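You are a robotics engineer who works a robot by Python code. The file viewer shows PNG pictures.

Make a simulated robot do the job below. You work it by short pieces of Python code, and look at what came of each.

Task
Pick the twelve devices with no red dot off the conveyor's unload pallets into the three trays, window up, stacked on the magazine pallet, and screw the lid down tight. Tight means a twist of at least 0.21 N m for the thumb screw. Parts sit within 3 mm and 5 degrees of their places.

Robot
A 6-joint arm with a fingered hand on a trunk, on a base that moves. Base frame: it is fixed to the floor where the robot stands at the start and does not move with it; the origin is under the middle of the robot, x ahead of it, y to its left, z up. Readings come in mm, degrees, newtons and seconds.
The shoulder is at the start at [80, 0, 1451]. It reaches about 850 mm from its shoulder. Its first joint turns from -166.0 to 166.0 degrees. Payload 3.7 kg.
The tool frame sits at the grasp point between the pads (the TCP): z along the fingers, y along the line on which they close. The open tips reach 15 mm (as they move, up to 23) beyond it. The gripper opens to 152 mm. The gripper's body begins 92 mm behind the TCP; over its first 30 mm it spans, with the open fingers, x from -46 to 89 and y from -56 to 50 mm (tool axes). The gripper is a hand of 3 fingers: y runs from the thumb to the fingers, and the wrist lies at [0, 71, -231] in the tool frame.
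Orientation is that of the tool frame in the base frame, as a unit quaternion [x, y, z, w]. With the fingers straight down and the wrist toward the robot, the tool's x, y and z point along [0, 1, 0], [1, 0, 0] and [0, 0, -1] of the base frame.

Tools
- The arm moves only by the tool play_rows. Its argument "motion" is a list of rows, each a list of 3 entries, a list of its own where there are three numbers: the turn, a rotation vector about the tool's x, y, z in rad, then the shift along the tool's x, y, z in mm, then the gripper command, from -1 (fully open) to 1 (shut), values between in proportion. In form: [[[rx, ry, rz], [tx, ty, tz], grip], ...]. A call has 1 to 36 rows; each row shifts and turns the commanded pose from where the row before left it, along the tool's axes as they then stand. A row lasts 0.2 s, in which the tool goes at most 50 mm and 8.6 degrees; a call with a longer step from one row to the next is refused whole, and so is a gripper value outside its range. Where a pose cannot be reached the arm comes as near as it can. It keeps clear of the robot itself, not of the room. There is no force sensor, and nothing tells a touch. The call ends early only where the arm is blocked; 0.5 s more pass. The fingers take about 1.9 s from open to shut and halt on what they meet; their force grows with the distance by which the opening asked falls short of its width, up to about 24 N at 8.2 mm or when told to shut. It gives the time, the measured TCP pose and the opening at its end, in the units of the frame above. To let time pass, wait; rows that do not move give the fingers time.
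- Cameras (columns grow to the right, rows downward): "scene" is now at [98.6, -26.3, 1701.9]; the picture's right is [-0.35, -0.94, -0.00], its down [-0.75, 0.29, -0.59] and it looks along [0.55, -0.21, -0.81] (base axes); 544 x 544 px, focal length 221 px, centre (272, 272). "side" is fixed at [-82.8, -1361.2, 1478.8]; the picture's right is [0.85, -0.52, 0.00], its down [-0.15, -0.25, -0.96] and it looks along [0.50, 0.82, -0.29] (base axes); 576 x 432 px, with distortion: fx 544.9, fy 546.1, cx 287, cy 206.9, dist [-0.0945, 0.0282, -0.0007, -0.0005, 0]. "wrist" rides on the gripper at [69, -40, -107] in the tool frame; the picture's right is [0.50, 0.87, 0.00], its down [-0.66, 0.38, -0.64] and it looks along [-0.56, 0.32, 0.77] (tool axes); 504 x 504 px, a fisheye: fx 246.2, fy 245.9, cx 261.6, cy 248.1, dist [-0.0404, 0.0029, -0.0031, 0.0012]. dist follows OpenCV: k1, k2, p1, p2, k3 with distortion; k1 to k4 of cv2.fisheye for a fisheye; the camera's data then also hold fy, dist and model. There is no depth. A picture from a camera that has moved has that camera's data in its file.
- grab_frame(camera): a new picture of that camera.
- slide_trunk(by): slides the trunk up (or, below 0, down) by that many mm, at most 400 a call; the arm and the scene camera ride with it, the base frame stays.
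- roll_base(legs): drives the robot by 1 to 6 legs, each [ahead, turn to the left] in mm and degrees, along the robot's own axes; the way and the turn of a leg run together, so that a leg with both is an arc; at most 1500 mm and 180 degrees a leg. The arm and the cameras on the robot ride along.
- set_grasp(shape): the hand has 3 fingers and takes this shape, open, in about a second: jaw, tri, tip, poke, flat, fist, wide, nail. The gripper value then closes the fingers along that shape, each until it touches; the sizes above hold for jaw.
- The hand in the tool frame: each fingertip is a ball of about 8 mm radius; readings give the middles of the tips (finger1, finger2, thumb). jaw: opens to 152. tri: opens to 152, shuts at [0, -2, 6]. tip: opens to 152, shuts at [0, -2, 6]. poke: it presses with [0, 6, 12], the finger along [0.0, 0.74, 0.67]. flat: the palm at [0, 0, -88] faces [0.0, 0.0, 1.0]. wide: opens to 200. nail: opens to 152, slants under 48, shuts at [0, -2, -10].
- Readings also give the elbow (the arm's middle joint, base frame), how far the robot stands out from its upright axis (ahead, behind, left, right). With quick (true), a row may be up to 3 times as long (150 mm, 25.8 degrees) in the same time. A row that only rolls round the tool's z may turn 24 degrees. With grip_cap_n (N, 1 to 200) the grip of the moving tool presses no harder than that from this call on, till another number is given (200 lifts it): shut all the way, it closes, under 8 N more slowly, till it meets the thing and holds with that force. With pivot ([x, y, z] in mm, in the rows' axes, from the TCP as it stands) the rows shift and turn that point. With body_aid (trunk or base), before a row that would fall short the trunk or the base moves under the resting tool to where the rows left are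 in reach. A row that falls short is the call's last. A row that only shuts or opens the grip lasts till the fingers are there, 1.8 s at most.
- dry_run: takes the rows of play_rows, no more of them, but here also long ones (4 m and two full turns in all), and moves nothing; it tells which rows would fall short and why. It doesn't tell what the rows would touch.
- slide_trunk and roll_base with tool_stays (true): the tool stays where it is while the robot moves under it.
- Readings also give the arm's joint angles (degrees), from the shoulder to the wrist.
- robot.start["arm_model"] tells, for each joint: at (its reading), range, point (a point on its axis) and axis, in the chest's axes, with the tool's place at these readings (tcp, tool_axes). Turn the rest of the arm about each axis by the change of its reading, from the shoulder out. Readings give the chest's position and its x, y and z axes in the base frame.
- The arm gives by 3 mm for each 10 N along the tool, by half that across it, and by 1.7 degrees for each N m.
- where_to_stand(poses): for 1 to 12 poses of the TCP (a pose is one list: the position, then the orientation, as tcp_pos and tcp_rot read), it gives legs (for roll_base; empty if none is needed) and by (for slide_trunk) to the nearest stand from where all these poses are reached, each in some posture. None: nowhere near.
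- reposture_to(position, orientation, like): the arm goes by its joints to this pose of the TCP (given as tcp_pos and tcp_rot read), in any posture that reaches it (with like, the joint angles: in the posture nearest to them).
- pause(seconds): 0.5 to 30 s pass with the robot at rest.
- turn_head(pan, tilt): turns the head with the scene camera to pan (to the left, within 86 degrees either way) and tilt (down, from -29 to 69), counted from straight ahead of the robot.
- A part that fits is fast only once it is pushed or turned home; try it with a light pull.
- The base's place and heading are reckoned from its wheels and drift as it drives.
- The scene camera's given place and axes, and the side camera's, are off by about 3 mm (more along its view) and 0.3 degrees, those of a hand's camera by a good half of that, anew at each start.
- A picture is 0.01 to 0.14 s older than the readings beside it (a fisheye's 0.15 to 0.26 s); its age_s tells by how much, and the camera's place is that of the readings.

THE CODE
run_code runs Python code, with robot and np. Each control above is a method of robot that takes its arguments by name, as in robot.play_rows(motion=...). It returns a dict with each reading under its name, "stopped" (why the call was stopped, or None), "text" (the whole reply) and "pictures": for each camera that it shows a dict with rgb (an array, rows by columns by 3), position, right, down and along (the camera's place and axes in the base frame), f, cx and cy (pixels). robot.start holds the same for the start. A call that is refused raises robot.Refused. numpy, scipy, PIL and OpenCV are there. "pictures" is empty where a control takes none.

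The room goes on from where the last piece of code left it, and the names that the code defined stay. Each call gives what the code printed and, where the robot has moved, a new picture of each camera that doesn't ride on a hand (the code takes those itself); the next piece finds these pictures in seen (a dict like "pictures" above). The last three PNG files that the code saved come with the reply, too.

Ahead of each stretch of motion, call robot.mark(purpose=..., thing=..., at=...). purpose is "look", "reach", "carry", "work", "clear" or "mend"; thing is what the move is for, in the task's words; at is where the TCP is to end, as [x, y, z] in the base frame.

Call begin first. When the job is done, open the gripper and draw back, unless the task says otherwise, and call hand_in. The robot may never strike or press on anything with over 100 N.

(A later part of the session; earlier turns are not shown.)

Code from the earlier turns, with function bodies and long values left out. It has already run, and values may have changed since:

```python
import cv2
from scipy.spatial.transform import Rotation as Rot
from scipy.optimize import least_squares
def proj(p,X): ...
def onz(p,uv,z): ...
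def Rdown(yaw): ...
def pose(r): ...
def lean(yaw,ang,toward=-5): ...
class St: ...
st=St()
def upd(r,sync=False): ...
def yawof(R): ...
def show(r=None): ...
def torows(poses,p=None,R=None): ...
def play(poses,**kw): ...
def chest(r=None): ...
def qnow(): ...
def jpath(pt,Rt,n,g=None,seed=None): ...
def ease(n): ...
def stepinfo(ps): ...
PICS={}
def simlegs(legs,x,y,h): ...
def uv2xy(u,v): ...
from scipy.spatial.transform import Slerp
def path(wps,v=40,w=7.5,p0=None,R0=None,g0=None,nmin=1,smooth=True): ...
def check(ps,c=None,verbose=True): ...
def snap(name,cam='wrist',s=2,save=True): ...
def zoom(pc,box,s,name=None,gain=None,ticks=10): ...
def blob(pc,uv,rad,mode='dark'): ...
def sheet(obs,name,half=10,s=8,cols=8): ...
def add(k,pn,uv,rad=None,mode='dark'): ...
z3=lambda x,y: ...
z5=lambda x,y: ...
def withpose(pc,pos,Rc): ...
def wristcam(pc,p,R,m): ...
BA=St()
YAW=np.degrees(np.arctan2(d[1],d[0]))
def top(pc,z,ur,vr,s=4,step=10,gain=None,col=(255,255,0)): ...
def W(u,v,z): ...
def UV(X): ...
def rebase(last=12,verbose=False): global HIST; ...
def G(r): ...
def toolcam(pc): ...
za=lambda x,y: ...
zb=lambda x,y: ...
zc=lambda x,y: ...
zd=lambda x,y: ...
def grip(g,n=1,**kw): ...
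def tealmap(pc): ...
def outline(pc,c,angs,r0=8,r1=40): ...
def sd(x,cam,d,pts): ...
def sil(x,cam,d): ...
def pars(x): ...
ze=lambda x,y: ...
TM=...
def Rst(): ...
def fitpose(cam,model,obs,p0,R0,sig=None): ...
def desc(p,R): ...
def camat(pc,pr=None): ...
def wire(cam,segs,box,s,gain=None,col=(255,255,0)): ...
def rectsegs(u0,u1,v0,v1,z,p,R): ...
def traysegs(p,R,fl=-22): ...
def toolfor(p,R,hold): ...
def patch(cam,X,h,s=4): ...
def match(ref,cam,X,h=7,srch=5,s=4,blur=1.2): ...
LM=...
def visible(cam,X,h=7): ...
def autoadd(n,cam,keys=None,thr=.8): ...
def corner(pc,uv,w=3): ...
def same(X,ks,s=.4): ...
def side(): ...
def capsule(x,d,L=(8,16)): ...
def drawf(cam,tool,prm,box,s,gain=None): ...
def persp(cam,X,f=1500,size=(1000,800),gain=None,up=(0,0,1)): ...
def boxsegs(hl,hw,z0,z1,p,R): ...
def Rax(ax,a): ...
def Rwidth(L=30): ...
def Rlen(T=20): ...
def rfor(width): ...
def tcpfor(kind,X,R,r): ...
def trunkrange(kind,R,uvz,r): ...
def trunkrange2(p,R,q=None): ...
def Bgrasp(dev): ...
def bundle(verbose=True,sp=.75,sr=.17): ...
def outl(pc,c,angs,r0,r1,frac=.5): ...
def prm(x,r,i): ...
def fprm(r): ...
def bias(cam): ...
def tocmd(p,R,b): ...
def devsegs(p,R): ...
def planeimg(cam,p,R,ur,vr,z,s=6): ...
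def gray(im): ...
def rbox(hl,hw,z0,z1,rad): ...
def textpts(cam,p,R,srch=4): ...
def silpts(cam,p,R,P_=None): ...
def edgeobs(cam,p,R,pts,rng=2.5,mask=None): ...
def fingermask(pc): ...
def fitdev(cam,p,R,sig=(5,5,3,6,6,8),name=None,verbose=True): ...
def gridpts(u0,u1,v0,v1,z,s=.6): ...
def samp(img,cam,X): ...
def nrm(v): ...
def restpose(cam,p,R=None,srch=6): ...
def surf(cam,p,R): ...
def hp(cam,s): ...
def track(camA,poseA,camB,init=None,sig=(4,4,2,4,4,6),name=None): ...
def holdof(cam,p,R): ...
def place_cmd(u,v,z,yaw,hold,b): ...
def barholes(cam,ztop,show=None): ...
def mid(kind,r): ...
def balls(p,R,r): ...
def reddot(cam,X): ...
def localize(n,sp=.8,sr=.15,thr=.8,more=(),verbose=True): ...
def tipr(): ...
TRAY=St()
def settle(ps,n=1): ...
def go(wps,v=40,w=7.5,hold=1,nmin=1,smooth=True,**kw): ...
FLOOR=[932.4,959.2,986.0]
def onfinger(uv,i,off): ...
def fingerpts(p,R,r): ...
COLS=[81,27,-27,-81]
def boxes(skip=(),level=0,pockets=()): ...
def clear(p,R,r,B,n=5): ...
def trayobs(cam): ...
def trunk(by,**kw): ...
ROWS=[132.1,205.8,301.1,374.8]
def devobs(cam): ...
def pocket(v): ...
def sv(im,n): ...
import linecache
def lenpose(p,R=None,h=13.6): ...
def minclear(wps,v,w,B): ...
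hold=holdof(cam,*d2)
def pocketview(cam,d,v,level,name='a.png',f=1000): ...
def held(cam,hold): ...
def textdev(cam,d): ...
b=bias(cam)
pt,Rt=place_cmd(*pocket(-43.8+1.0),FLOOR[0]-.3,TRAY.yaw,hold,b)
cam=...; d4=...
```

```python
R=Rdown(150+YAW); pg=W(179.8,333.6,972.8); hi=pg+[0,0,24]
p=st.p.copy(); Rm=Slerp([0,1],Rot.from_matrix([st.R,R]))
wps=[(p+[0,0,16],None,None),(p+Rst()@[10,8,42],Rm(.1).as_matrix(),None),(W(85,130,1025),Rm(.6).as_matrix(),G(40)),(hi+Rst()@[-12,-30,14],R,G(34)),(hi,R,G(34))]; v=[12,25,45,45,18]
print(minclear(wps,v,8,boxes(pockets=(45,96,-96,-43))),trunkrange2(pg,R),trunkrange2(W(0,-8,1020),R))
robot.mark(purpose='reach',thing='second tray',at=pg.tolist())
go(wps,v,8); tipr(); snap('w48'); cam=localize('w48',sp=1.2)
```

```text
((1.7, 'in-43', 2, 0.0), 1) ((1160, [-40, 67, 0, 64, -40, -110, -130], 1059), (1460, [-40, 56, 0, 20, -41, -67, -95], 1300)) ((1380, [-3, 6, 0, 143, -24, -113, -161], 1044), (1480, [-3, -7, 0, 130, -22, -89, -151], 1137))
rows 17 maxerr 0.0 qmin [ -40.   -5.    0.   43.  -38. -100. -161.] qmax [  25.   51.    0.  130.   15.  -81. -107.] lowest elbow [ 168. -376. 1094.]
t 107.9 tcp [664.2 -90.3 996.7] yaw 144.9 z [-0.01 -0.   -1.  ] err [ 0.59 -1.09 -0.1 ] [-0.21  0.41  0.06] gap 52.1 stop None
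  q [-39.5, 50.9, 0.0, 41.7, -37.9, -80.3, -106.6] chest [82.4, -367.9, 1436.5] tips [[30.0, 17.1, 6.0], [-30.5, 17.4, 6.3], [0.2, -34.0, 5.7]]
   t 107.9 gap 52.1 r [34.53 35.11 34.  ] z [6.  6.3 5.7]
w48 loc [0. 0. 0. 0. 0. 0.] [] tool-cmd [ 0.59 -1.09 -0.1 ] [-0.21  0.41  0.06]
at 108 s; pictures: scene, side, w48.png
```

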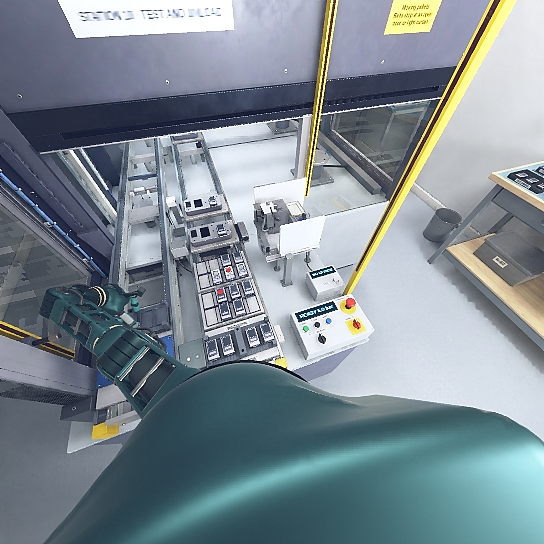

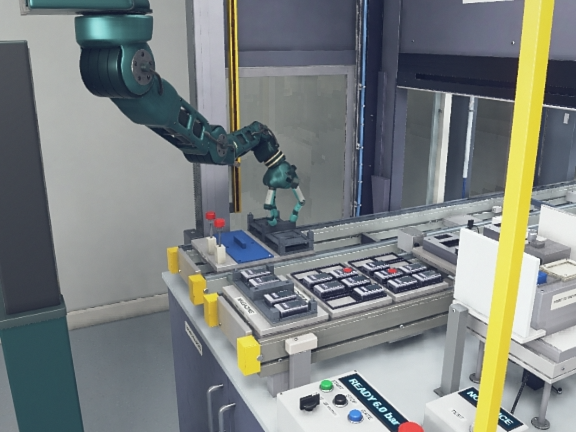

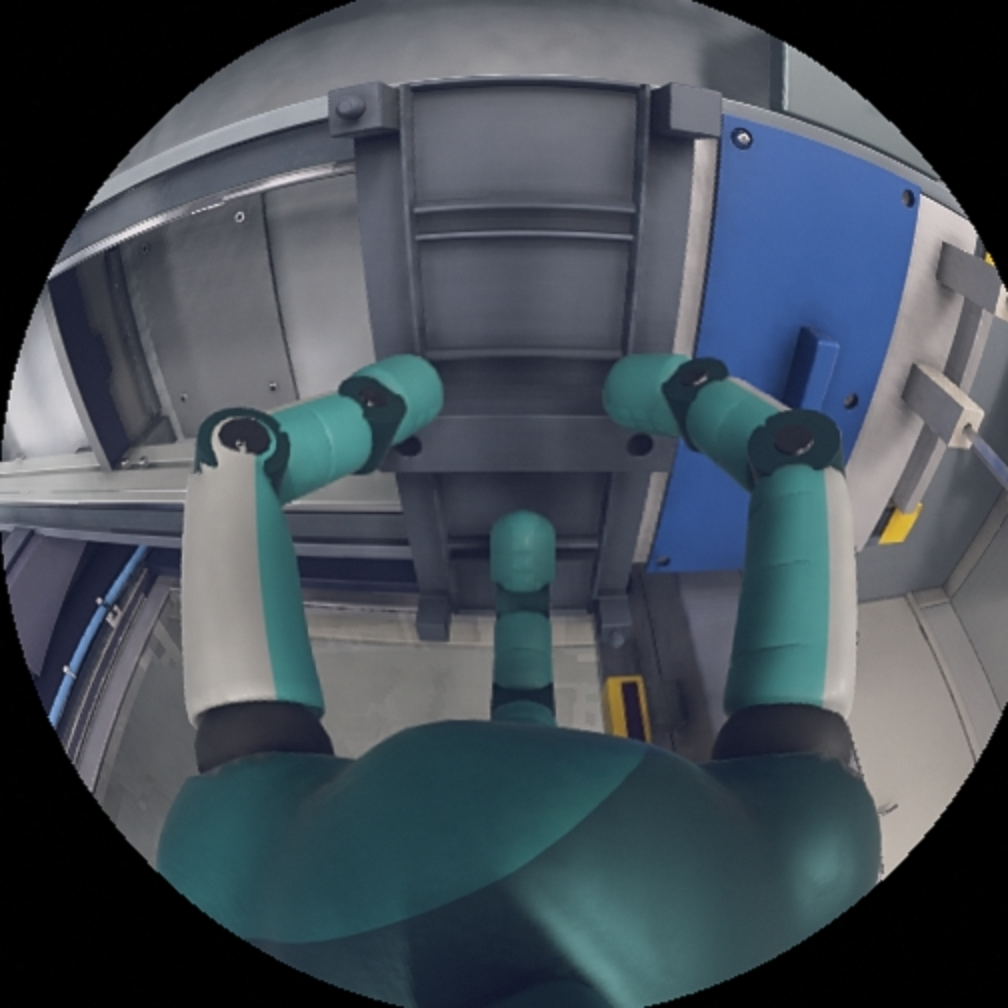

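```python
TB=[([-50.7,-115.4,-26.6],[50.7,115.4,-23.1]),([-50.7,-10.4,-23.1],[50.7,10.4,0])]
for a in(1,-1):
    for c in(1,-1): TB.append((np.minimum([a*36.7,c*101,-23.1],[a*50.7,c*115.4,0]),np.maximum([a*36.7,c*101,-23.1],[a*50.7,c*115.4,0])))
    TB.append(([a*44-2.5,-a*108.3-2.5,0],[a*44+2.5,-a*108.3+2.5,5]))
    for vc in(43.8,95.6):
        for s_ in(1,-1): TB.append(([-35.3,a*vc+s_*20.6-1,-23.1],[35.3,a*vc+s_*20.6+1,-19.1]))
    for s_ in(1,-1): TB.append(([s_*34.3-1,min(a*22,a*117),-23.1],[s_*34.3+1,max(a*22,a*117),-19.1]))
def raycast(cam,p,R,uv,BX):
    o=R.T@(cam['position']-p); d=(onz(cam,uv,cam['position'][2]-100)-cam['position'])@R; t=np.full(len(d),np.inf)
    for lo,hi in BX:
        a=(np.array(lo)-o)/d;b=(np.array(hi)-o)/d; t0=np.minimum(a,b).max(1);t1=np.maximum(a,b).min(1); t=np.where((t0<t1)&(t0>0)&(t0<t),t0,t)
    return o+d*t[:,None],np.isfinite(t)
o11={k:ze(*v) for k,v in dict(pNRa=(909,94),pNRb=(1034,127),pNRc=(1026,239),pNRd=(904,205),pFRa=(43,118),pFRb=(166,86),pFRc=(173,199),pFRd=(49,227),barNL=(848,990),barFL=(207,982),TN=(787,939),pFLa=(303,1287),pFLb=(363,1289),pFLd=(299,1255)).items()}
c11=BA.cam['w11']; T11=fitpose(c11,TM,o11,W(0,0,967),Rst()); print(desc(*T11))
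def mkref(cam,pose_,BX,box=(130,10,400,345)):
    U,V=np.meshgrid(np.arange(box[0],box[2]),np.arange(box[1],box[3])); uv=np.c_[U.ravel(),V.ravel()].astype(float)
    with np.errstate(all='ignore'): X,ok=raycast(cam,*pose_,uv,BX)
    m=cv2.erode(ok.reshape(U.shape).astype(np.uint8),np.ones((3,3),np.uint8))>0; m&=~fingermask(cam)[box[1]:box[3],box[0]:box[2]]
    g=cv2.GaussianBlur(gray(cam['rgb']),(0,0),1.2); gm=np.hypot(*np.gradient(g))[box[1]:box[3],box[0]:box[2]]; m&=cv2.dilate((gm>1.6).astype(np.uint8),np.ones((3,3),np.uint8))>0
    return dict(cam=cam,pose=pose_,X=X[m.ravel()])
def loghp(cam,s):
    g=np.log(gray(cam['rgb'])+8); return np.clip(cv2.GaussianBlur(g,(0,0),s)-cv2.GaussianBlur(g,(0,0),3*s),-.12,.12).astype(np.float32)
def align(ref,cam,init,sig=(5,5,5,5,5,5),scales=(3,2,1.3,.9)):
    pA,RA=ref['pose']; p0,R0=init; P_=ref['X']; mB=fingermask(cam).astype(np.float32); x=np.zeros(6)
    mk=lambda x:(p0+Rst()@x[:3],Rot.from_rotvec(Rst()@np.radians(x[3:])).as_matrix()@R0)
    for s in scales:
        a=loghp(ref['cam'],s);b=loghp(cam,s); p,R=mk(x); Q=P_[samp(mB,cam,P_@R.T+p)<.3]; va=samp(a,ref['cam'],Q@RA.T+pA); sc=va.std()
        def f(x): p,R=mk(x); return np.r_[x/np.array(sig)*3,(samp(b,cam,Q@R.T+p)-va)/(sc*.5)]
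        x=least_squares(f,x,loss='cauchy',jac=lambda x:np.stack([(f(x+d)-f(x-d))/(2*d.sum()) for d in np.diag([.15,.15,.15,.1,.1,.1])],1),max_nfev=40).x
    p,R=mk(x); print('align',desc(p,R),'dx',x,'ncc %.2f'%np.corrcoef(samp(b,cam,Q@R.T+p),va)[0,1],len(Q)); return p,R
def traysegs(p,R):
    S=rectsegs(-50.7,50.7,-10.4,10.4,0,p,R)
    for a in(1,-1):
        for c in(1,-1): S+=rectsegs(*sorted([a*36.7,a*50.7]),*sorted([c*101,c*115.4]),0,p,R)
    return S+rectsegs(-50.7,50.7,-115.4,115.4,-23.1,p,R)
TREFM=mkref(c11,T11,TB)
T48=align(TREFM,cam,(W(180.2,341.1,971.4),Rst()))
for k in ['LN','LFR','LNR','LFL']:
    print(k,blob(cam,proj(cam,BA.X[k])[0],4,'dark')-proj(cam,BA.X[k])[0])
sv(wire(cam,traysegs(*T48),(130,10,400,350),3,gain=(20,170)),'a.png')
```

```text
fit rms px 0.69 sd [0.1  0.07 0.12 0.08 0.19 0.05]
uvz [  2.11   1.02 965.37] rot(u,v,z) [-1.39 -0.32 -0.66]
align uvz [180.1  341.42 972.  ] rot(u,v,z) [-0.81  0.36 -0.18] dx [-0.1   0.32  0.6  -0.81  0.36 -0.18] ncc 0.82 25361
LN [2.16 1.72]
LFR [-2.03 -1.13]
LNR [2.15 0.28]
LFL [1.19 1.72]
at 108 s; pictures: a.png
```

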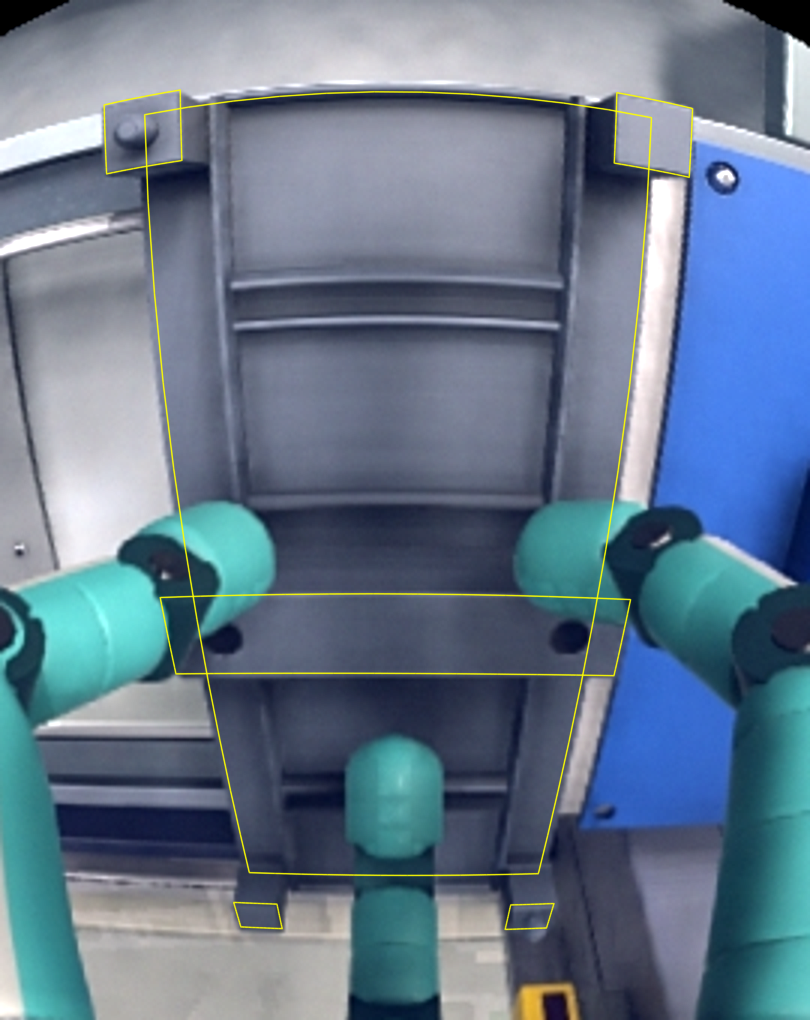

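```python
for n,z in (('w7',998),('w8b',998),('w6',998)):
    c=BA.cam[n]; print(n,UV(c['tool'][0]) if 'tool' in c else '',end=' '); align(TREFM,c,(W(180.2,341.1,z),Rst()))
c=BA.cam['w12'] if 'w12' in BA.cam else localize('w12',more=[devobs]); align(TREFM,c,(W(0,0,955.5),Rst()))
for n in ('w9','w10'):
    c=camat(PICS[n],pose(PICS[n]['r'])); c['tool']=pose(PICS[n]['r']); T_=align(TREFM,c,(c['tool'][0]+Rst()@[0,8,-1.5],Rst())); print('   tray-tcp',Rst().T@(T_[0]-c['tool'][0]))
print(Rst().T@(T11[0]-c11['tool'][0]))
```

```text
w7 [ 181.91  333.03 1024.  ] align uvz [180.77 341.18 997.22] rot(u,v,z) [-0.64  0.4  -0.27] dx [ 0.57  0.08 -0.78 -0.64  0.4  -0.27] ncc 0.79 25368
w8b [181.15 335.14 996.12] align uvz [180.71 339.55 997.75] rot(u,v,z) [-0.51  0.1  -0.16] dx [ 0.51 -1.55 -0.25 -0.51  0.1  -0.16] ncc 0.81 25633
w6 [ 174.53  274.28 1050.64] align uvz [180.67 341.86 997.11] rot(u,v,z) [-0.78  0.2  -0.32] dx [ 0.47  0.76 -0.89 -0.78  0.2  -0.32] ncc 0.56 25770
w12 loc [-0.21 -0.72 -0.54 -0.    0.    0.05] [('labFR', 0.1), ('labFR2', 0.0), ('R1', 0.1), ('02', 0.1), ('02', 0.0)] tool-cmd [0.46 0.71 1.01] [-0.1  -0.26 -0.32]
align uvz [ -0.64   0.39 956.  ] rot(u,v,z) [ 0.13  0.02 -0.31] dx [-0.64  0.39  0.5   0.13  0.02 -0.31] ncc 0.97 26294
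align uvz [181.92 340.47 997.76] rot(u,v,z) [-0.98  0.32 -0.34] dx [-0.19  0.06  0.46 -0.98  0.32 -0.34] ncc 0.85 26358
   tray-tcp [-0.19  8.06 -1.04]
align uvz [ 179.99  341.11 1014.37] rot(u,v,z) [-3.48  0.59 -0.53] dx [-0.19  0.57  0.07 -3.48  0.59 -0.53] ncc 0.88 26311
   tray-tcp [-0.19  8.57 -1.43]
[-0.11  8.77 -0.9 ]
at 108 s; pictures: none, as the robot has not moved
```

```python
b=bias(cam); pg=T48[0]+Rst()@[.1,-7.8,1.0]; pt=pg-b[0]
play([(pt+[0,0,d],st.R,st.g) for d in (18,11,5,1.5,0,0)]); show(); tipr()
snap('w49',save=False); cam=localize('w49',verbose=False); T49=align(TREFM,cam,T48); rel=Rst().T@(T49[0]-cam['tool'][0]); print('tray-tcp',rel)
if abs(rel[2]+1.1)<1.3 and abs(rel[1]-8)<2:
    grip(G(21.5),3,grip_cap_n=200); tipr()
    snap('w50',save=False); cam=localize('w50',verbose=False); T50=align(TREFM,cam,T49); print('tray-tcp',Rst().T@(T50[0]-cam['tool'][0]))
    sv(wire(cam,traysegs(*T50),(130,10,400,350),3,gain=(20,170)),'a.png')
```

```text
t 109.2 tcp [664.9 -90.1 972.5] yaw 144.9 z [-0.01 -0.   -1.  ] err [ 1.48 -1.96 -0.6 ] [-0.16  0.31  0.06] gap 52.1 stop None
  q [-39.5, 52.4, 0.0, 33.4, -38.9, -74.9, -102.2] chest [82.5, -367.9, 1436.5] tips [[30.0, 17.1, 6.0], [-30.5, 17.4, 6.3], [0.2, -34.0, 5.7]]
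   t 109.2 gap 52.1 r [34.53 35.11 34.  ] z [6.  6.3 5.7]
align uvz [180.73 339.9  971.  ] rot(u,v,z) [-0.77  0.19 -0.11] dx [ 0.64 -1.52 -0.99  0.04 -0.17  0.07] ncc 0.82 25120
tray-tcp [-0.43  7.07 -1.5 ]
t 110.9 tcp [664.9 -90.1 972.2] yaw 144.9 z [-0.01  0.   -1.  ] err [ 1.48 -1.96 -0.9 ] [0.1  0.31 0.01] gap 28.9 stop None
  q [-39.5, 52.3, 0.0, 33.6, -38.8, -74.9, -102.3] chest [82.7, -367.9, 1436.5] tips [[14.3, 8.7, 3.4], [-21.0, 12.5, 5.3], [0.2, -16.7, 3.7]]
   t 110.9 gap 28.9 r [16.74 24.44 16.7 ] z [3.4 5.3 3.7]
align uvz [181.07 341.2  972.51] rot(u,v,z) [-0.82  0.43 -0.13] dx [ 0.34  1.31  1.51 -0.05  0.24 -0.03] ncc 0.86 26094
tray-tcp [-0.09  8.38  0.31]
at 111 s; pictures: scene, side, a.png
```

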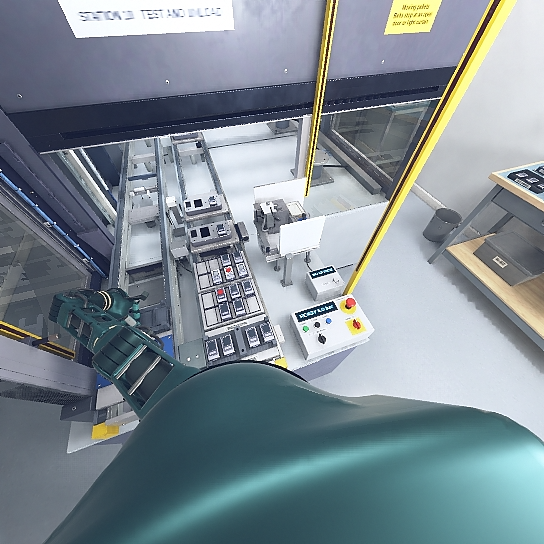

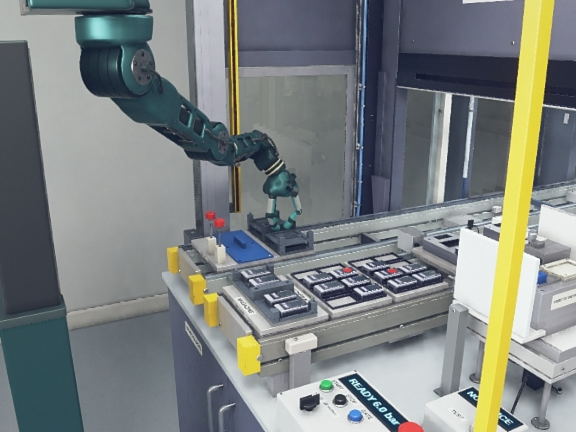

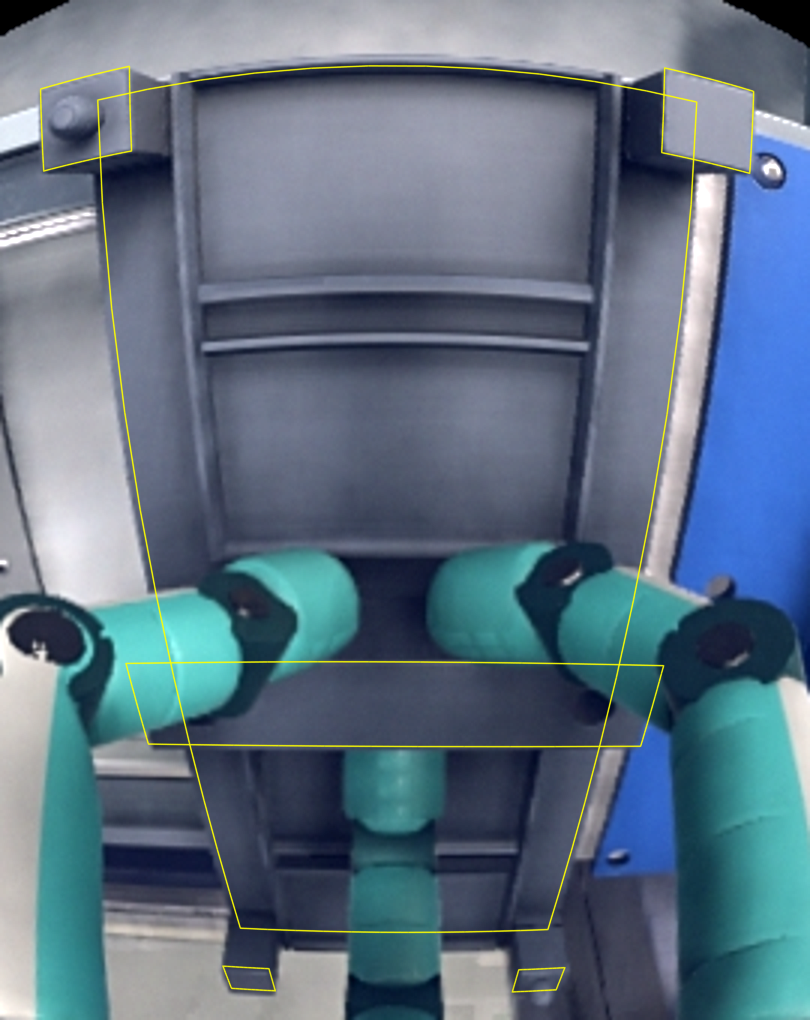

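```python
robot.mark(purpose='carry',thing='second tray',at=W(0,-8,983).tolist())
p=st.p.copy(); ps=[(p+[0,0,d],st.R,st.g) for d in (2,6,12,19,25,28,28)]; check(ps); play(ps); show(); tipr()
snap('w51',save=False); cam=localize('w51',verbose=False); T51=align(TREFM,cam,(cam['tool'][0]+Rst()@[0,8.6,-.3],Rax([1,0,0],-3)@Rst())); print('tray-tcp',Rst().T@(T51[0]-cam['tool'][0]))
sv(wire(cam,traysegs(*T51),(130,10,400,350),3,gain=(20,170)),'a.png'); zoom(side(),(215,180,345,270),8,'b.png');
```

```text
rows 7 maxerr 0.0 qmin [ -40.   51.    0.   36.  -39.  -82. -107.] qmax [ -40.   52.    0.   44.  -38.  -76. -103.] lowest elbow [ 393. -203. 1247.]
t 112.7 tcp [ 663.9  -89.4 1000.1] yaw 144.9 z [-0.01 -0.   -1.  ] err [ 0.48 -1.26 -1.  ] [-0.11  0.46  0.06] gap 30.0 stop None
  q [-39.5, 50.8, 0.0, 43.1, -37.8, -81.3, -107.4] chest [82.7, -367.9, 1436.5] tips [[14.0, 8.5, 3.0], [-21.0, 12.5, 5.3], [-0.5, -17.1, 3.8]]
   t 112.7 gap 30.0 r [16.38 24.44 17.11] z [3.  5.3 3.8]
align uvz [ 179.76  342.44 1000.09] rot(u,v,z) [-3.74 -0.15 -0.09] dx [-0.34  0.4   0.29 -0.74 -0.15 -0.09] ncc 0.86 26191
tray-tcp [-0.34  9.   -0.01]
at 113 s; pictures: scene, side, a.png, b.png
```

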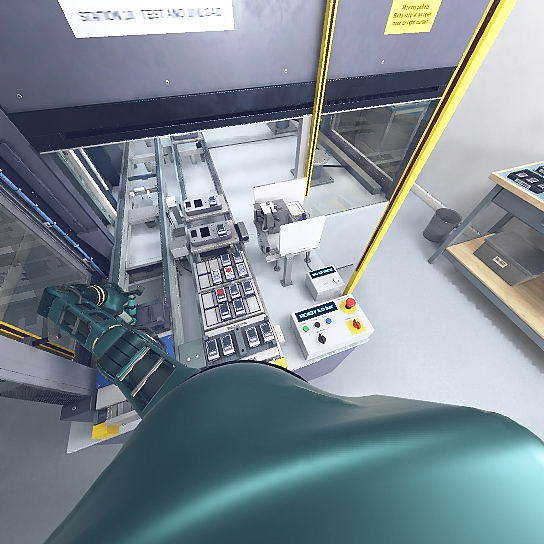

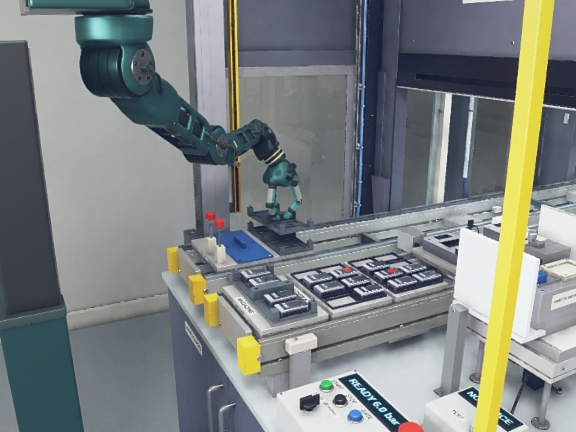

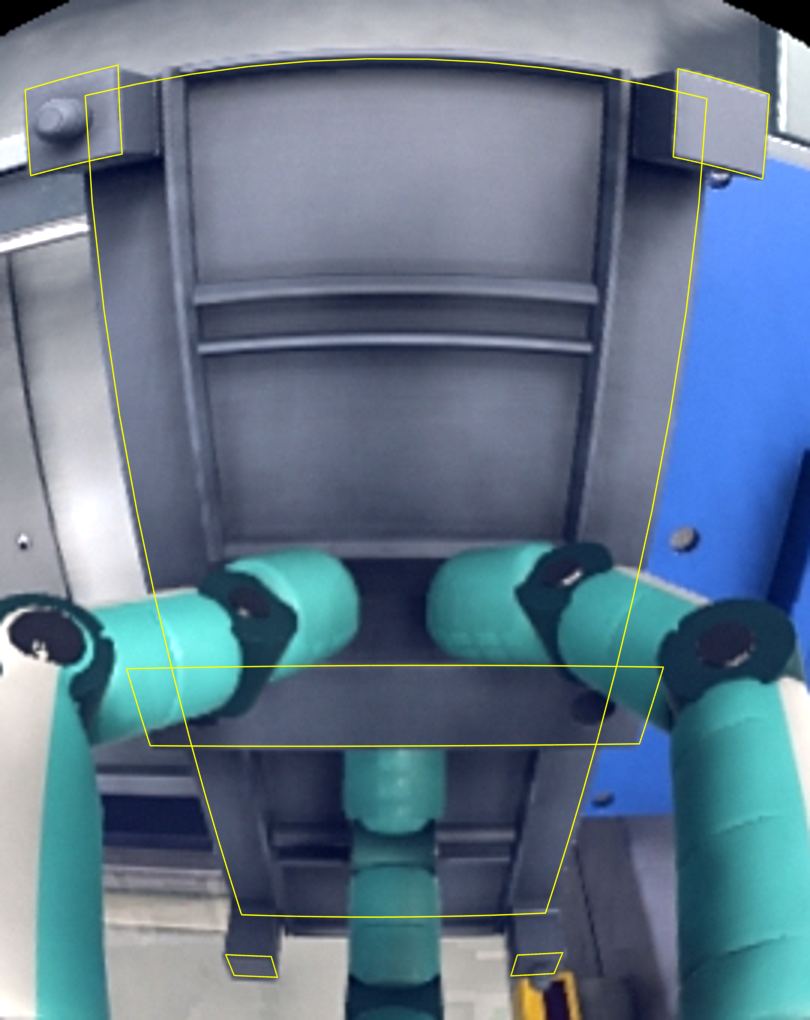

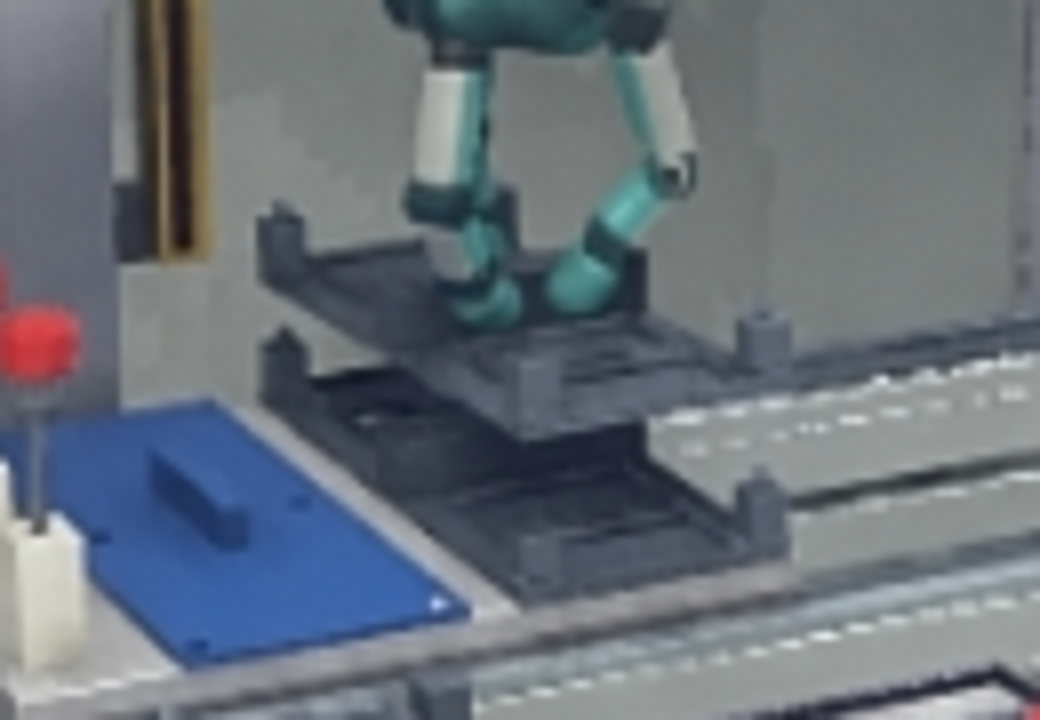

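```python
hold=holdof(cam,*T51); b=(np.array([.8,.3,0]),np.eye(3))
pt,Rt=tocmd(*toolfor(W(*TRAY.c,982.3+12),Rax([0,0,1],TRAY.yaw)@Rax([1,0,0],.8)@Rst(),hold),b)
go([(W(172,220,1022),Rt,None),(W(70,45,1018),Rt,None),(pt+[0,0,10],Rt,None),(pt,Rt,None)],v=[35,40,30,8]); tipr()
snap('w52',save=False); cam=localize('w52',more=[devobs],sp=1.2); T52=align(TREFM,cam,held(cam,hold))
def holes(T): 
    for s in(1,-1): print('  hole',UV(T[0]+T[1]@np.array([44*s,-108.3*s,-26.6])),'pin',UV(W(*TRAY.c,TRAY.top)+Rax([0,0,1],TRAY.yaw)@Rst()@np.array([44*s,-108.3*s,0])))
holes(T52)
sv(wire(cam,traysegs(*T52),(100,0,430,350),3,gain=(20,200)),'a.png'); zoom(side(),(215,240,345,330),8,'b.png');
```

```text
rows 15 maxerr 0.0 qmin [ -38.   -5.    0.   51.  -37.  -99. -154.] qmax [   1.   48.    0.  134.  -16.  -84. -110.] lowest elbow [ 169. -373. 1094.]
t 115.8 tcp [ 452.2 -415.9  993.6] yaw 144.5 z [-0.01  0.08 -1.  ] err [-0.52 -1.11  0.  ] [ 0.03  0.2  -0.06] gap 29.4 stop None
  q [1.5, -4.8, 0.0, 132.7, -15.5, -93.4, -154.1] chest [82.8, -368.2, 1436.5] tips [[14.0, 8.5, 3.0], [-21.0, 12.5, 5.3], [-0.5, -17.1, 3.8]]
   t 115.8 gap 29.4 r [16.38 24.44 17.11] z [3.  5.3 3.8]
w52 loc [-0.28  0.49  0.44  0.02 -0.04  0.07] [('R1', 0.2), ('02', 0.0), ('02', 0.1)] tool-cmd [-0.8  -0.63  0.44] [0.05 0.16 0.  ]
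align uvz [ -1.72  -1.31 994.71] rot(u,v,z) [ 0.02  0.51 -0.74] dx [ 0.4  -0.04 -0.04 -0.81  0.35 -0.19] ncc 0.95 26097
  hole [  40.65 -110.15  967.69] pin [  42.36 -108.92  955.5 ]
  hole [-44.55 107.56 968.52] pin [-43.56 108.52 955.5 ]
at 116 s; pictures: scene, side, a.png, b.png
```

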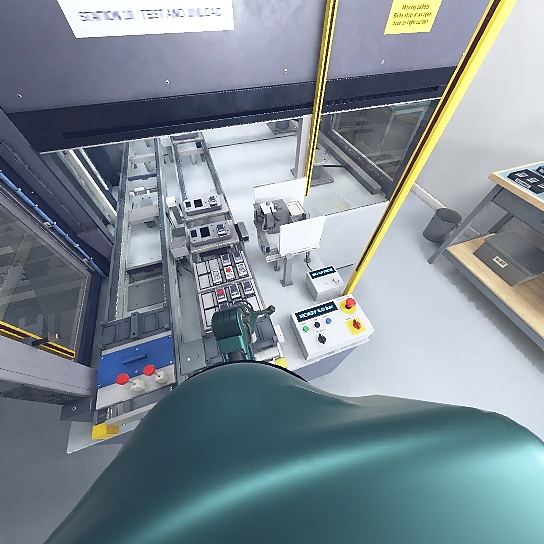

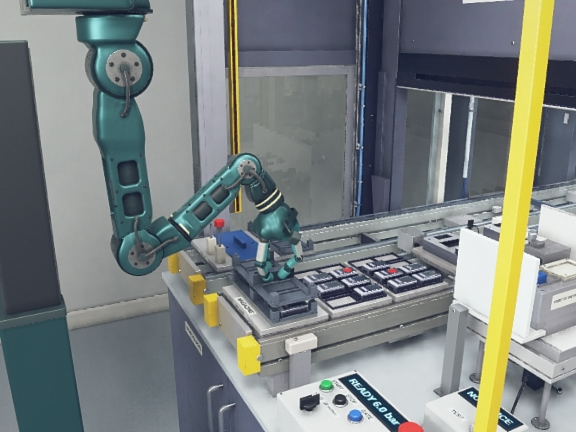

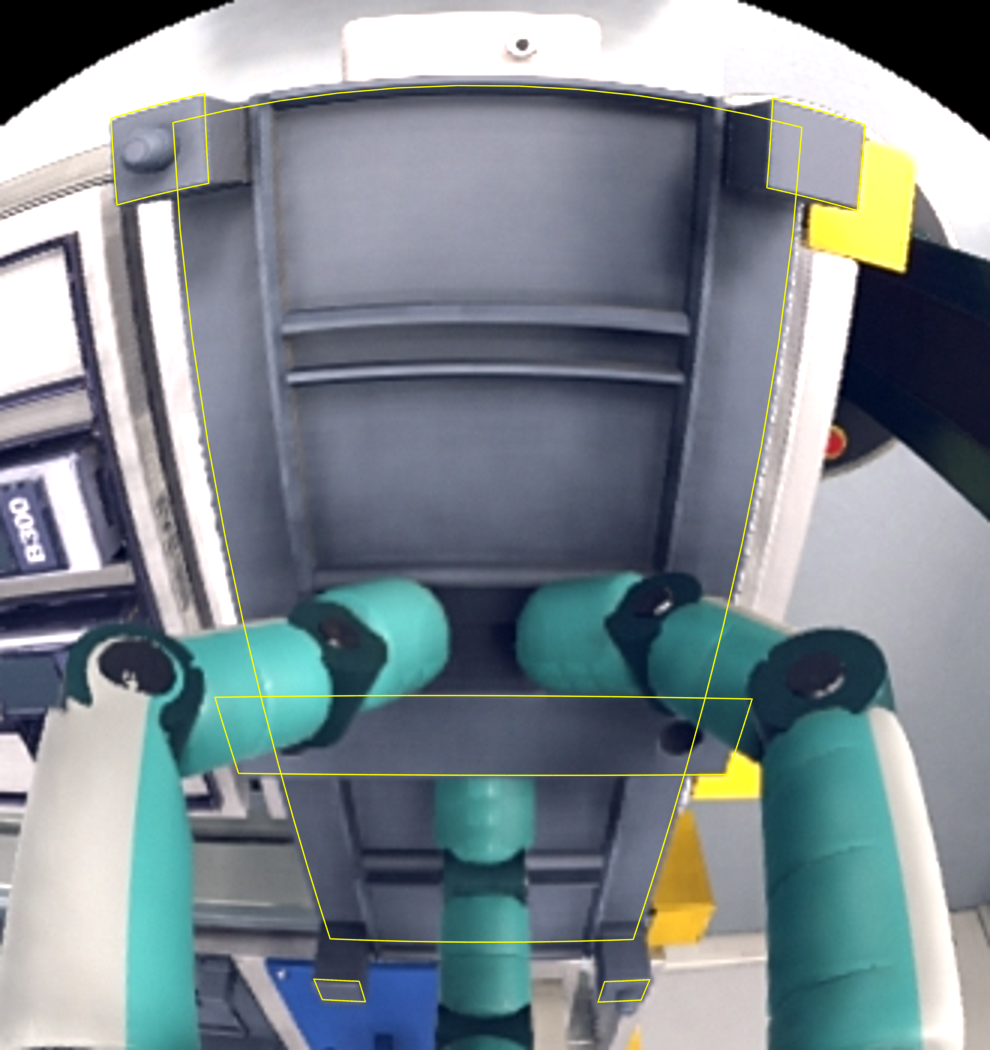

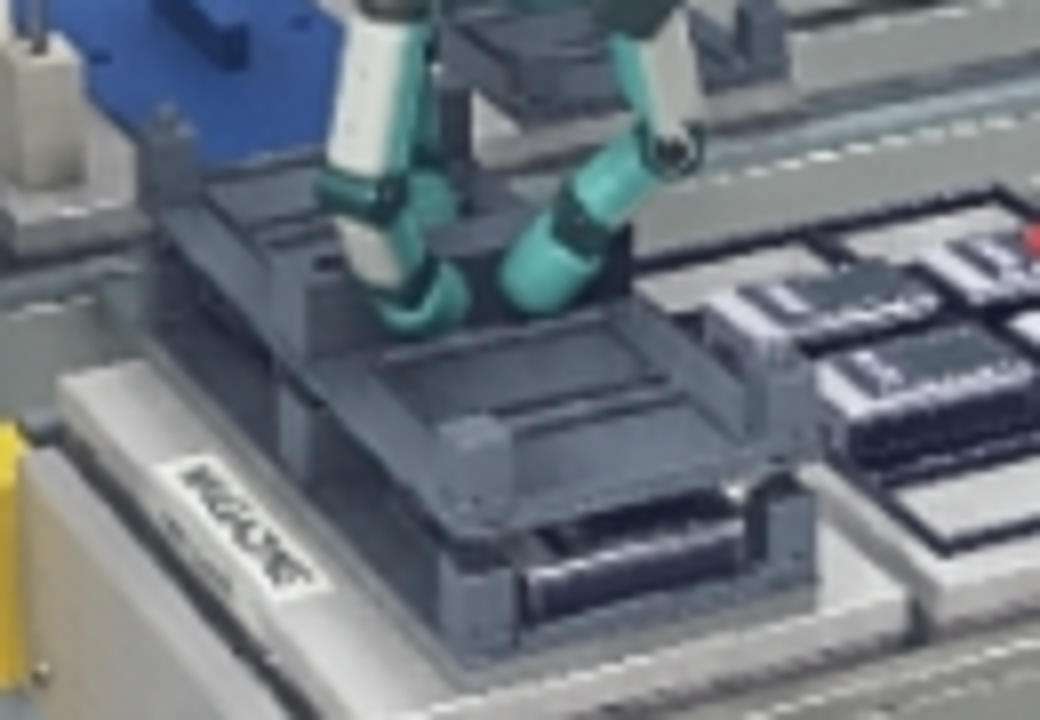

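```python
hold=holdof(cam,*T52); b=bias(cam)
pt,Rt=tocmd(*toolfor(W(-.6,.1,982.3),Rax([0,0,1],-.45)@Rax([1,0,0],0)@Rst(),hold),b)
play([(pt+[0,0,d],Rt,st.g) for d in (11,9,6.5,4,1.5,-.5,-.5)]); show()
snap('w53',save=False); cam=localize('w53',more=[devobs],sp=1.2); T53=align(TREFM,cam,held(cam,hold)); holes(T53); print('in hand',Rst().T@(T53[0]-held(cam,hold)[0]))
zoom(side(),(215,240,345,330),8,'b.png');
```

```text
t 117.3 tcp [ 454.5 -416.   981.6] yaw 144.6 z [-0.    0.07 -1.  ] err [ 0.49 -2.51  0.9 ] [-0.1   0.33 -0.21] gap 29.5 stop None
  q [1.1, -6.0, 0.0, 130.6, -15.8, -89.9, -152.8] chest [82.3, -368.1, 1436.6] tips [[14.0, 8.5, 3.0], [-21.0, 12.5, 5.3], [-0.5, -17.1, 3.8]]
w53 loc [-0.52  0.47 -0.52  0.    0.03  0.04] [('R1', 0.1), ('02', 0.1), ('02', 0.1)] tool-cmd [-0.03 -2.04  0.38] [-0.1   0.36 -0.17]
align uvz [  0.22  -1.15 981.73] rot(u,v,z) [-0.21  0.34 -0.3 ] dx [-0.11  0.09  0.02 -0.05  0.15  0.32] ncc 0.95 26051
  hole [  43.5  -109.78  955.27] pin [  42.36 -108.92  955.5 ]
  hole [-43.37 107.28 954.98] pin [-43.56 108.52 955.5 ]
in hand [-0.11  0.09  0.02]
at 117 s; pictures: scene, side, b.png
```

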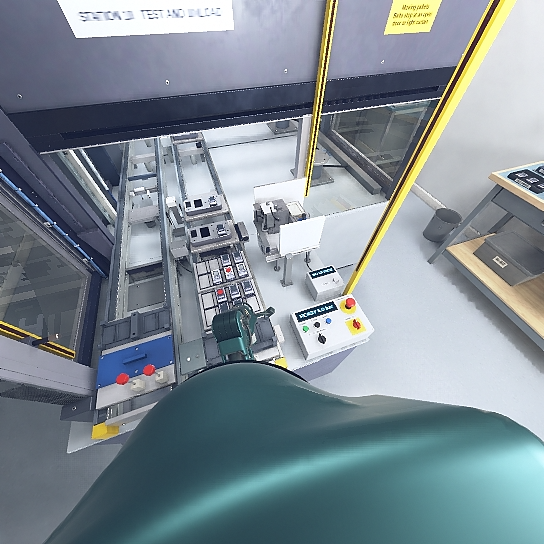

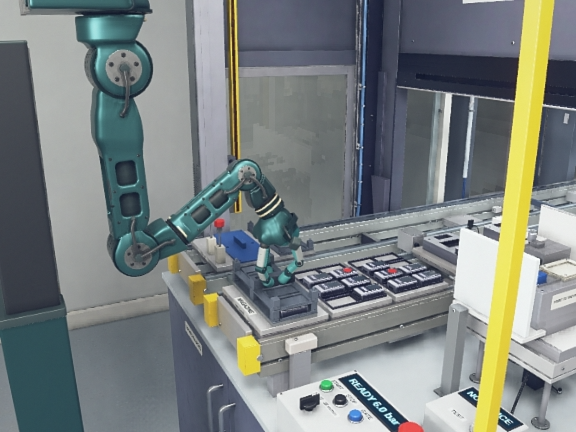

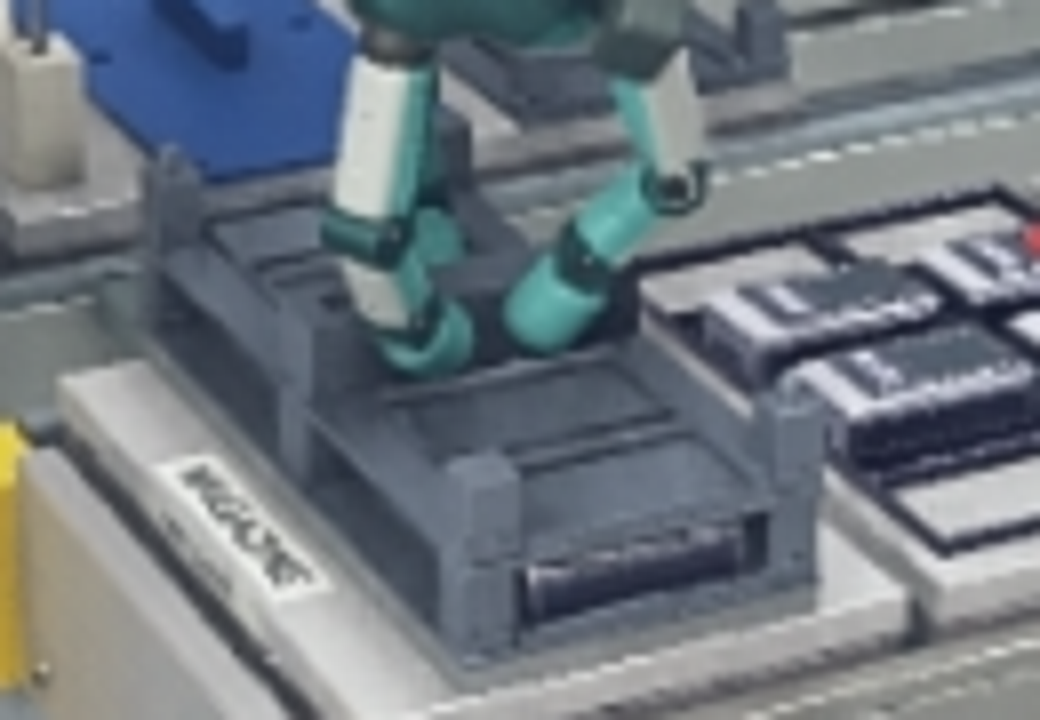

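```python
play([(st.p+Rst()@[-.6,1.4,0],st.R,st.g)]*2)
robot.mark(purpose='clear',thing='second tray',at=(st.p+[0,0,25]).tolist())
grip(G(31),2); tipr()
snap('w54',save=False); cam=localize('w54',more=[devobs],sp=1.2); T54=align(TREFM,cam,T53); holes(T54); print(barholes(cam,982.2))
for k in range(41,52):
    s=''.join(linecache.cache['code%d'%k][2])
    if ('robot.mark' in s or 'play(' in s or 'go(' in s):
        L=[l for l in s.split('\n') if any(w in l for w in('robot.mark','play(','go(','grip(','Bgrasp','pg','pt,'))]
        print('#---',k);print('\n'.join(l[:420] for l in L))
for n in ['w13','w14','w15','w16','w17','w18','w19','w20']: print(n,UV(PICS[n]['cmd'][0]),UV(BA.cam[n]['tool'][0]),np.linalg.norm(np.array(PICS[n]['r']['fingertips'])[:,:2],axis=1))
```

```text
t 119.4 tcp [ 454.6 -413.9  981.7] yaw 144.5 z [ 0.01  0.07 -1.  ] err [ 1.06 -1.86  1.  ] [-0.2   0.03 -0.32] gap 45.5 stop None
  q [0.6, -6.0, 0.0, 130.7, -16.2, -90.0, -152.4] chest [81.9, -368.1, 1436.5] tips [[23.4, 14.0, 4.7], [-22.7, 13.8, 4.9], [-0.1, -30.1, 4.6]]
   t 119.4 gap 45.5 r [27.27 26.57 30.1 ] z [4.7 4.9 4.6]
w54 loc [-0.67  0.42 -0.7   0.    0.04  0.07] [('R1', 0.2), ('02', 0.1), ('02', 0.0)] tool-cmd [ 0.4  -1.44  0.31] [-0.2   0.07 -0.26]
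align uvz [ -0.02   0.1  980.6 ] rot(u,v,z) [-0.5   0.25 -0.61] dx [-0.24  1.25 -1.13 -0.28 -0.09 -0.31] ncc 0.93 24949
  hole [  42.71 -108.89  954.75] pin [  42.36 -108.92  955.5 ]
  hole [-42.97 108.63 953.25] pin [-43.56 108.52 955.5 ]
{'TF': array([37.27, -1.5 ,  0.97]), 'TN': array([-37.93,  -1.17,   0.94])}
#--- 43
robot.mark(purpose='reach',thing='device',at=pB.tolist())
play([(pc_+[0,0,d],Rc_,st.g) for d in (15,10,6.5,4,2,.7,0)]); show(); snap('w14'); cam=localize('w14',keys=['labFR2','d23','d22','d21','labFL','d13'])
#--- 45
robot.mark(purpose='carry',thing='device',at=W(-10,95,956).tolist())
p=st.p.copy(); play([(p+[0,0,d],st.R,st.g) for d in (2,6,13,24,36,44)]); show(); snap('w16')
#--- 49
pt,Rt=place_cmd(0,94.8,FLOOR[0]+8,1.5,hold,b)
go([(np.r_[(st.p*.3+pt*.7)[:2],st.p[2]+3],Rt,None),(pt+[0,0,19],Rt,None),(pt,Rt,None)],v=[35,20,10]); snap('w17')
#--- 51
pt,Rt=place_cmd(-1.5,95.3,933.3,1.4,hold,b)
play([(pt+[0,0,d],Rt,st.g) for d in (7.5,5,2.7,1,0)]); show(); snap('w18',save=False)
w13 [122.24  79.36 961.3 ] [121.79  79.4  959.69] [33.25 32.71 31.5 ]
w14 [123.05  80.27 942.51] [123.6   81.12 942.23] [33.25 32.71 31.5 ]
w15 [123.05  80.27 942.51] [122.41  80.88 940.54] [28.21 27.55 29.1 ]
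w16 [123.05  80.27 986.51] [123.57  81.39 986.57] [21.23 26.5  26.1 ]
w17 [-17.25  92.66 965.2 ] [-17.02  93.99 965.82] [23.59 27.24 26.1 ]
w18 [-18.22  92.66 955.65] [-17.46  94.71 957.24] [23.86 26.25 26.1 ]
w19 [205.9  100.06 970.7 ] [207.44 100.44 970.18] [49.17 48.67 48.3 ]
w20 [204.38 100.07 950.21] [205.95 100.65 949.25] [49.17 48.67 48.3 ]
at 119 s; pictures: scene, side
```

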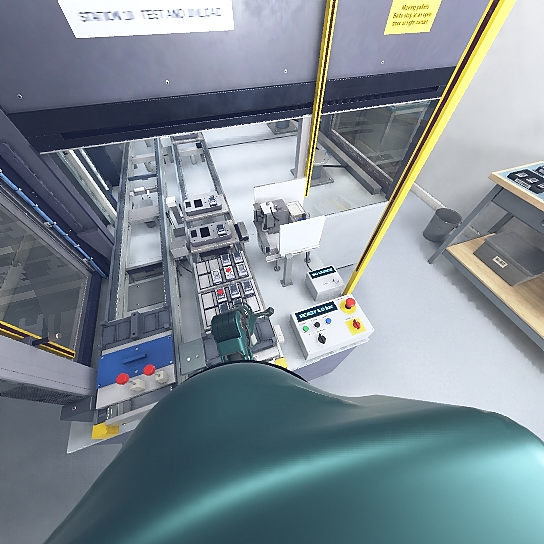

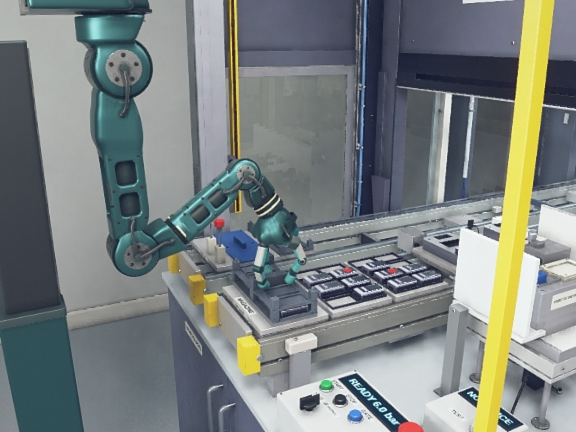

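```python
FLOOR=[932.4,958.5,984.8]; TRAY.top=981.6; TRAY.c=np.array([-.3,-.4]); TRAY.yaw=-.5
def stackboxes(level,pockets=(),skip=()):
    B=boxes(skip,level,pockets); B['stack']=([-50.7,-116,925],[50.7,116,FLOOR[level]]); return B
for lev in (1,2):
  for j in (1,2):
    pB,RB_,rB=Bgrasp((132.1,COLS[j]+1.2,933)); print(lev,j,UV(pB),rB,trunkrange2(pB,RB_)); print('   ',clear(pB,RB_,[32]*3,stackboxes(lev),6))
for lev in (1,2):
  for ij in [(1,3),(1,2),(2,1),(2,3)]:
    pg,R=lenpose(W(ROWS[ij[0]],COLS[ij[1]],918.7)); print(lev,ij,trunkrange2(pg,R)); print('   ',clear(pg,R,[48.7]*3,stackboxes(lev),5))
print(UV(balls(pB,RB_,32)))
```

```text
1 1 [122.32  25.98 941.7 ] 29.233122457248683 ((1290, [-10, 26, 0, 113, -38, -113, -140], 998), (1480, [-10, 14, 0, 87, -35, -82, -118], 1157))
    [(-2.7, 'd02', 2, 0.2), (-0.8, 'win02', 2, 0.4), (1.0, 'd01', 2, 0.0), (3.5, 'bar', 0, 2.0), (3.8, 'win01', 2, 0.0), (9.1, 'stack', 0, 1.4)]
1 2 [122.32 -28.02 941.7 ] 29.233122457248683 ((1270, [-2, 28, 0, 116, -35, -113, -148], 983), (1480, [-2, 13, 0, 88, -33, -78, -125], 1155))
    [(-7.1, 'd01', 1, 0.2), (-6.3, 'win01', 1, 0.4), (1.0, 'd02', 2, 0.0), (3.8, 'win02', 2, 0.0), (9.1, 'stack', 0, 1.4), (16.2, 'bar', 0, 2.0)]
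2 1 [122.32  25.98 941.7 ] 29.233122457248683 ((1290, [-10, 26, 0, 113, -38, -113, -140], 998), (1480, [-10, 14, 0, 87, -35, -82, -118], 1157))
    [(-2.7, 'd02', 2, 0.2), (-0.8, 'win02', 2, 0.4), (0.4, 'stack', 0, 2.0), (1.0, 'd01', 2, 0.0), (2.6, 'bar', 0, 2.0), (3.8, 'win01', 2, 0.0)]
2 2 [122.32 -28.02 941.7 ] 29.233122457248683 ((1270, [-2, 28, 0, 116, -35, -113, -148], 983), (1480, [-2, 13, 0, 88, -33, -78, -125], 1155))
    [(-7.1, 'd01', 1, 0.2), (-6.3, 'win01', 1, 0.4), (0.4, 'stack', 0, 2.0), (1.0, 'd02', 2, 0.0), (3.8, 'win02', 2, 0.0), (15.8, 'bar', 0, 2.0)]
1 (1, 3) ((1170, [19, 50, 0, 96, 12, -113, -151], 977), (1480, [19, 29, 0, 63, 13, -61, -163], 1199))
    [(2.9, 'd13', 0, 0.0), (4.8, 'win13', 2, 0.0), (8.3, 'd23', 2, 0.4), (15.4, 'win12', 1, 0.0), (17.7, 'win23', 2, 0.5)]
1 (1, 2) ((1180, [12, 47, 0, 100, 8, -114, -147], 974), (1480, [12, 26, 0, 68, 9, -61, -155], 1190))
    [(-10.5, 'win02', 0, 0.4), (-10.4, 'd02', 0, 0.2), (2.9, 'd12', 0, 0.0), (4.8, 'win12', 2, 0.0), (8.3, 'd22', 2, 0.4)]
1 (2, 1) ((1160, [5, 61, 0, 70, 4, -98, -144], 1026), (1450, [5, 50, 0, 28, 5, -45, -148], 1259))
    [(2.9, 'd21', 0, 0.0), (4.2, 'd11', 0, 0.8), (4.4, 'win11', 0, 0.9), (4.8, 'win21', 2, 0.0), (15.3, 'd12', 0, 1.0)]
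1 (2, 3) ((1160, [16, 64, 0, 63, 10, -95, -153], 1042), (1420, [16, 55, 0, 26, 13, -49, -162], 1252))
    [(-10.3, 'd33', 2, 0.1), (-3.6, 'win33', 2, 0.4), (2.9, 'd23', 0, 0.0), (4.2, 'd13', 0, 0.8), (4.4, 'win13', 0, 0.9)]
2 (1, 3) ((1170, [19, 50, 0, 96, 12, -113, -151], 977), (1480, [19, 29, 0, 63, 13, -61, -163], 1199))
    [(2.9, 'd13', 0, 0.0), (4.8, 'win13', 2, 0.0), (8.3, 'd23', 2, 0.4), (15.4, 'win12', 1, 0.0), (17.7, 'win23', 2, 0.5)]
2 (1, 2) ((1180, [12, 47, 0, 100, 8, -114, -147], 974), (1480, [12, 26, 0, 68, 9, -61, -155], 1190))
    [(-10.5, 'win02', 0, 0.4), (-10.4, 'd02', 0, 0.2), (2.9, 'd12', 0, 0.0), (4.8, 'win12', 2, 0.0), (8.3, 'd22', 2, 0.4)]
2 (2, 1) ((1160, [5, 61, 0, 70, 4, -98, -144], 1026), (1450, [5, 50, 0, 28, 5, -45, -148], 1259))
    [(2.9, 'd21', 0, 0.0), (4.2, 'd11', 0, 0.8), (4.4, 'win11', 0, 0.9), (4.8, 'win21', 2, 0.0), (15.3, 'd12', 0, 1.0)]
2 (2, 3) ((1160, [16, 64, 0, 63, 10, -95, -153], 1042), (1420, [16, 55, 0, 26, 13, -49, -162], 1252))
    [(-10.3, 'd33', 2, 0.1), (-3.6, 'win33', 2, 0.4), (2.9, 'd23', 0, 0.0), (4.2, 'd13', 0, 0.8), (4.4, 'win13', 0, 0.9)]
[[ 88.06 -32.83 933.09]
 [135.28   4.07 933.09]
 [143.63 -55.28 933.09]]
at 119 s; pictures: none, as the robot has not moved
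```

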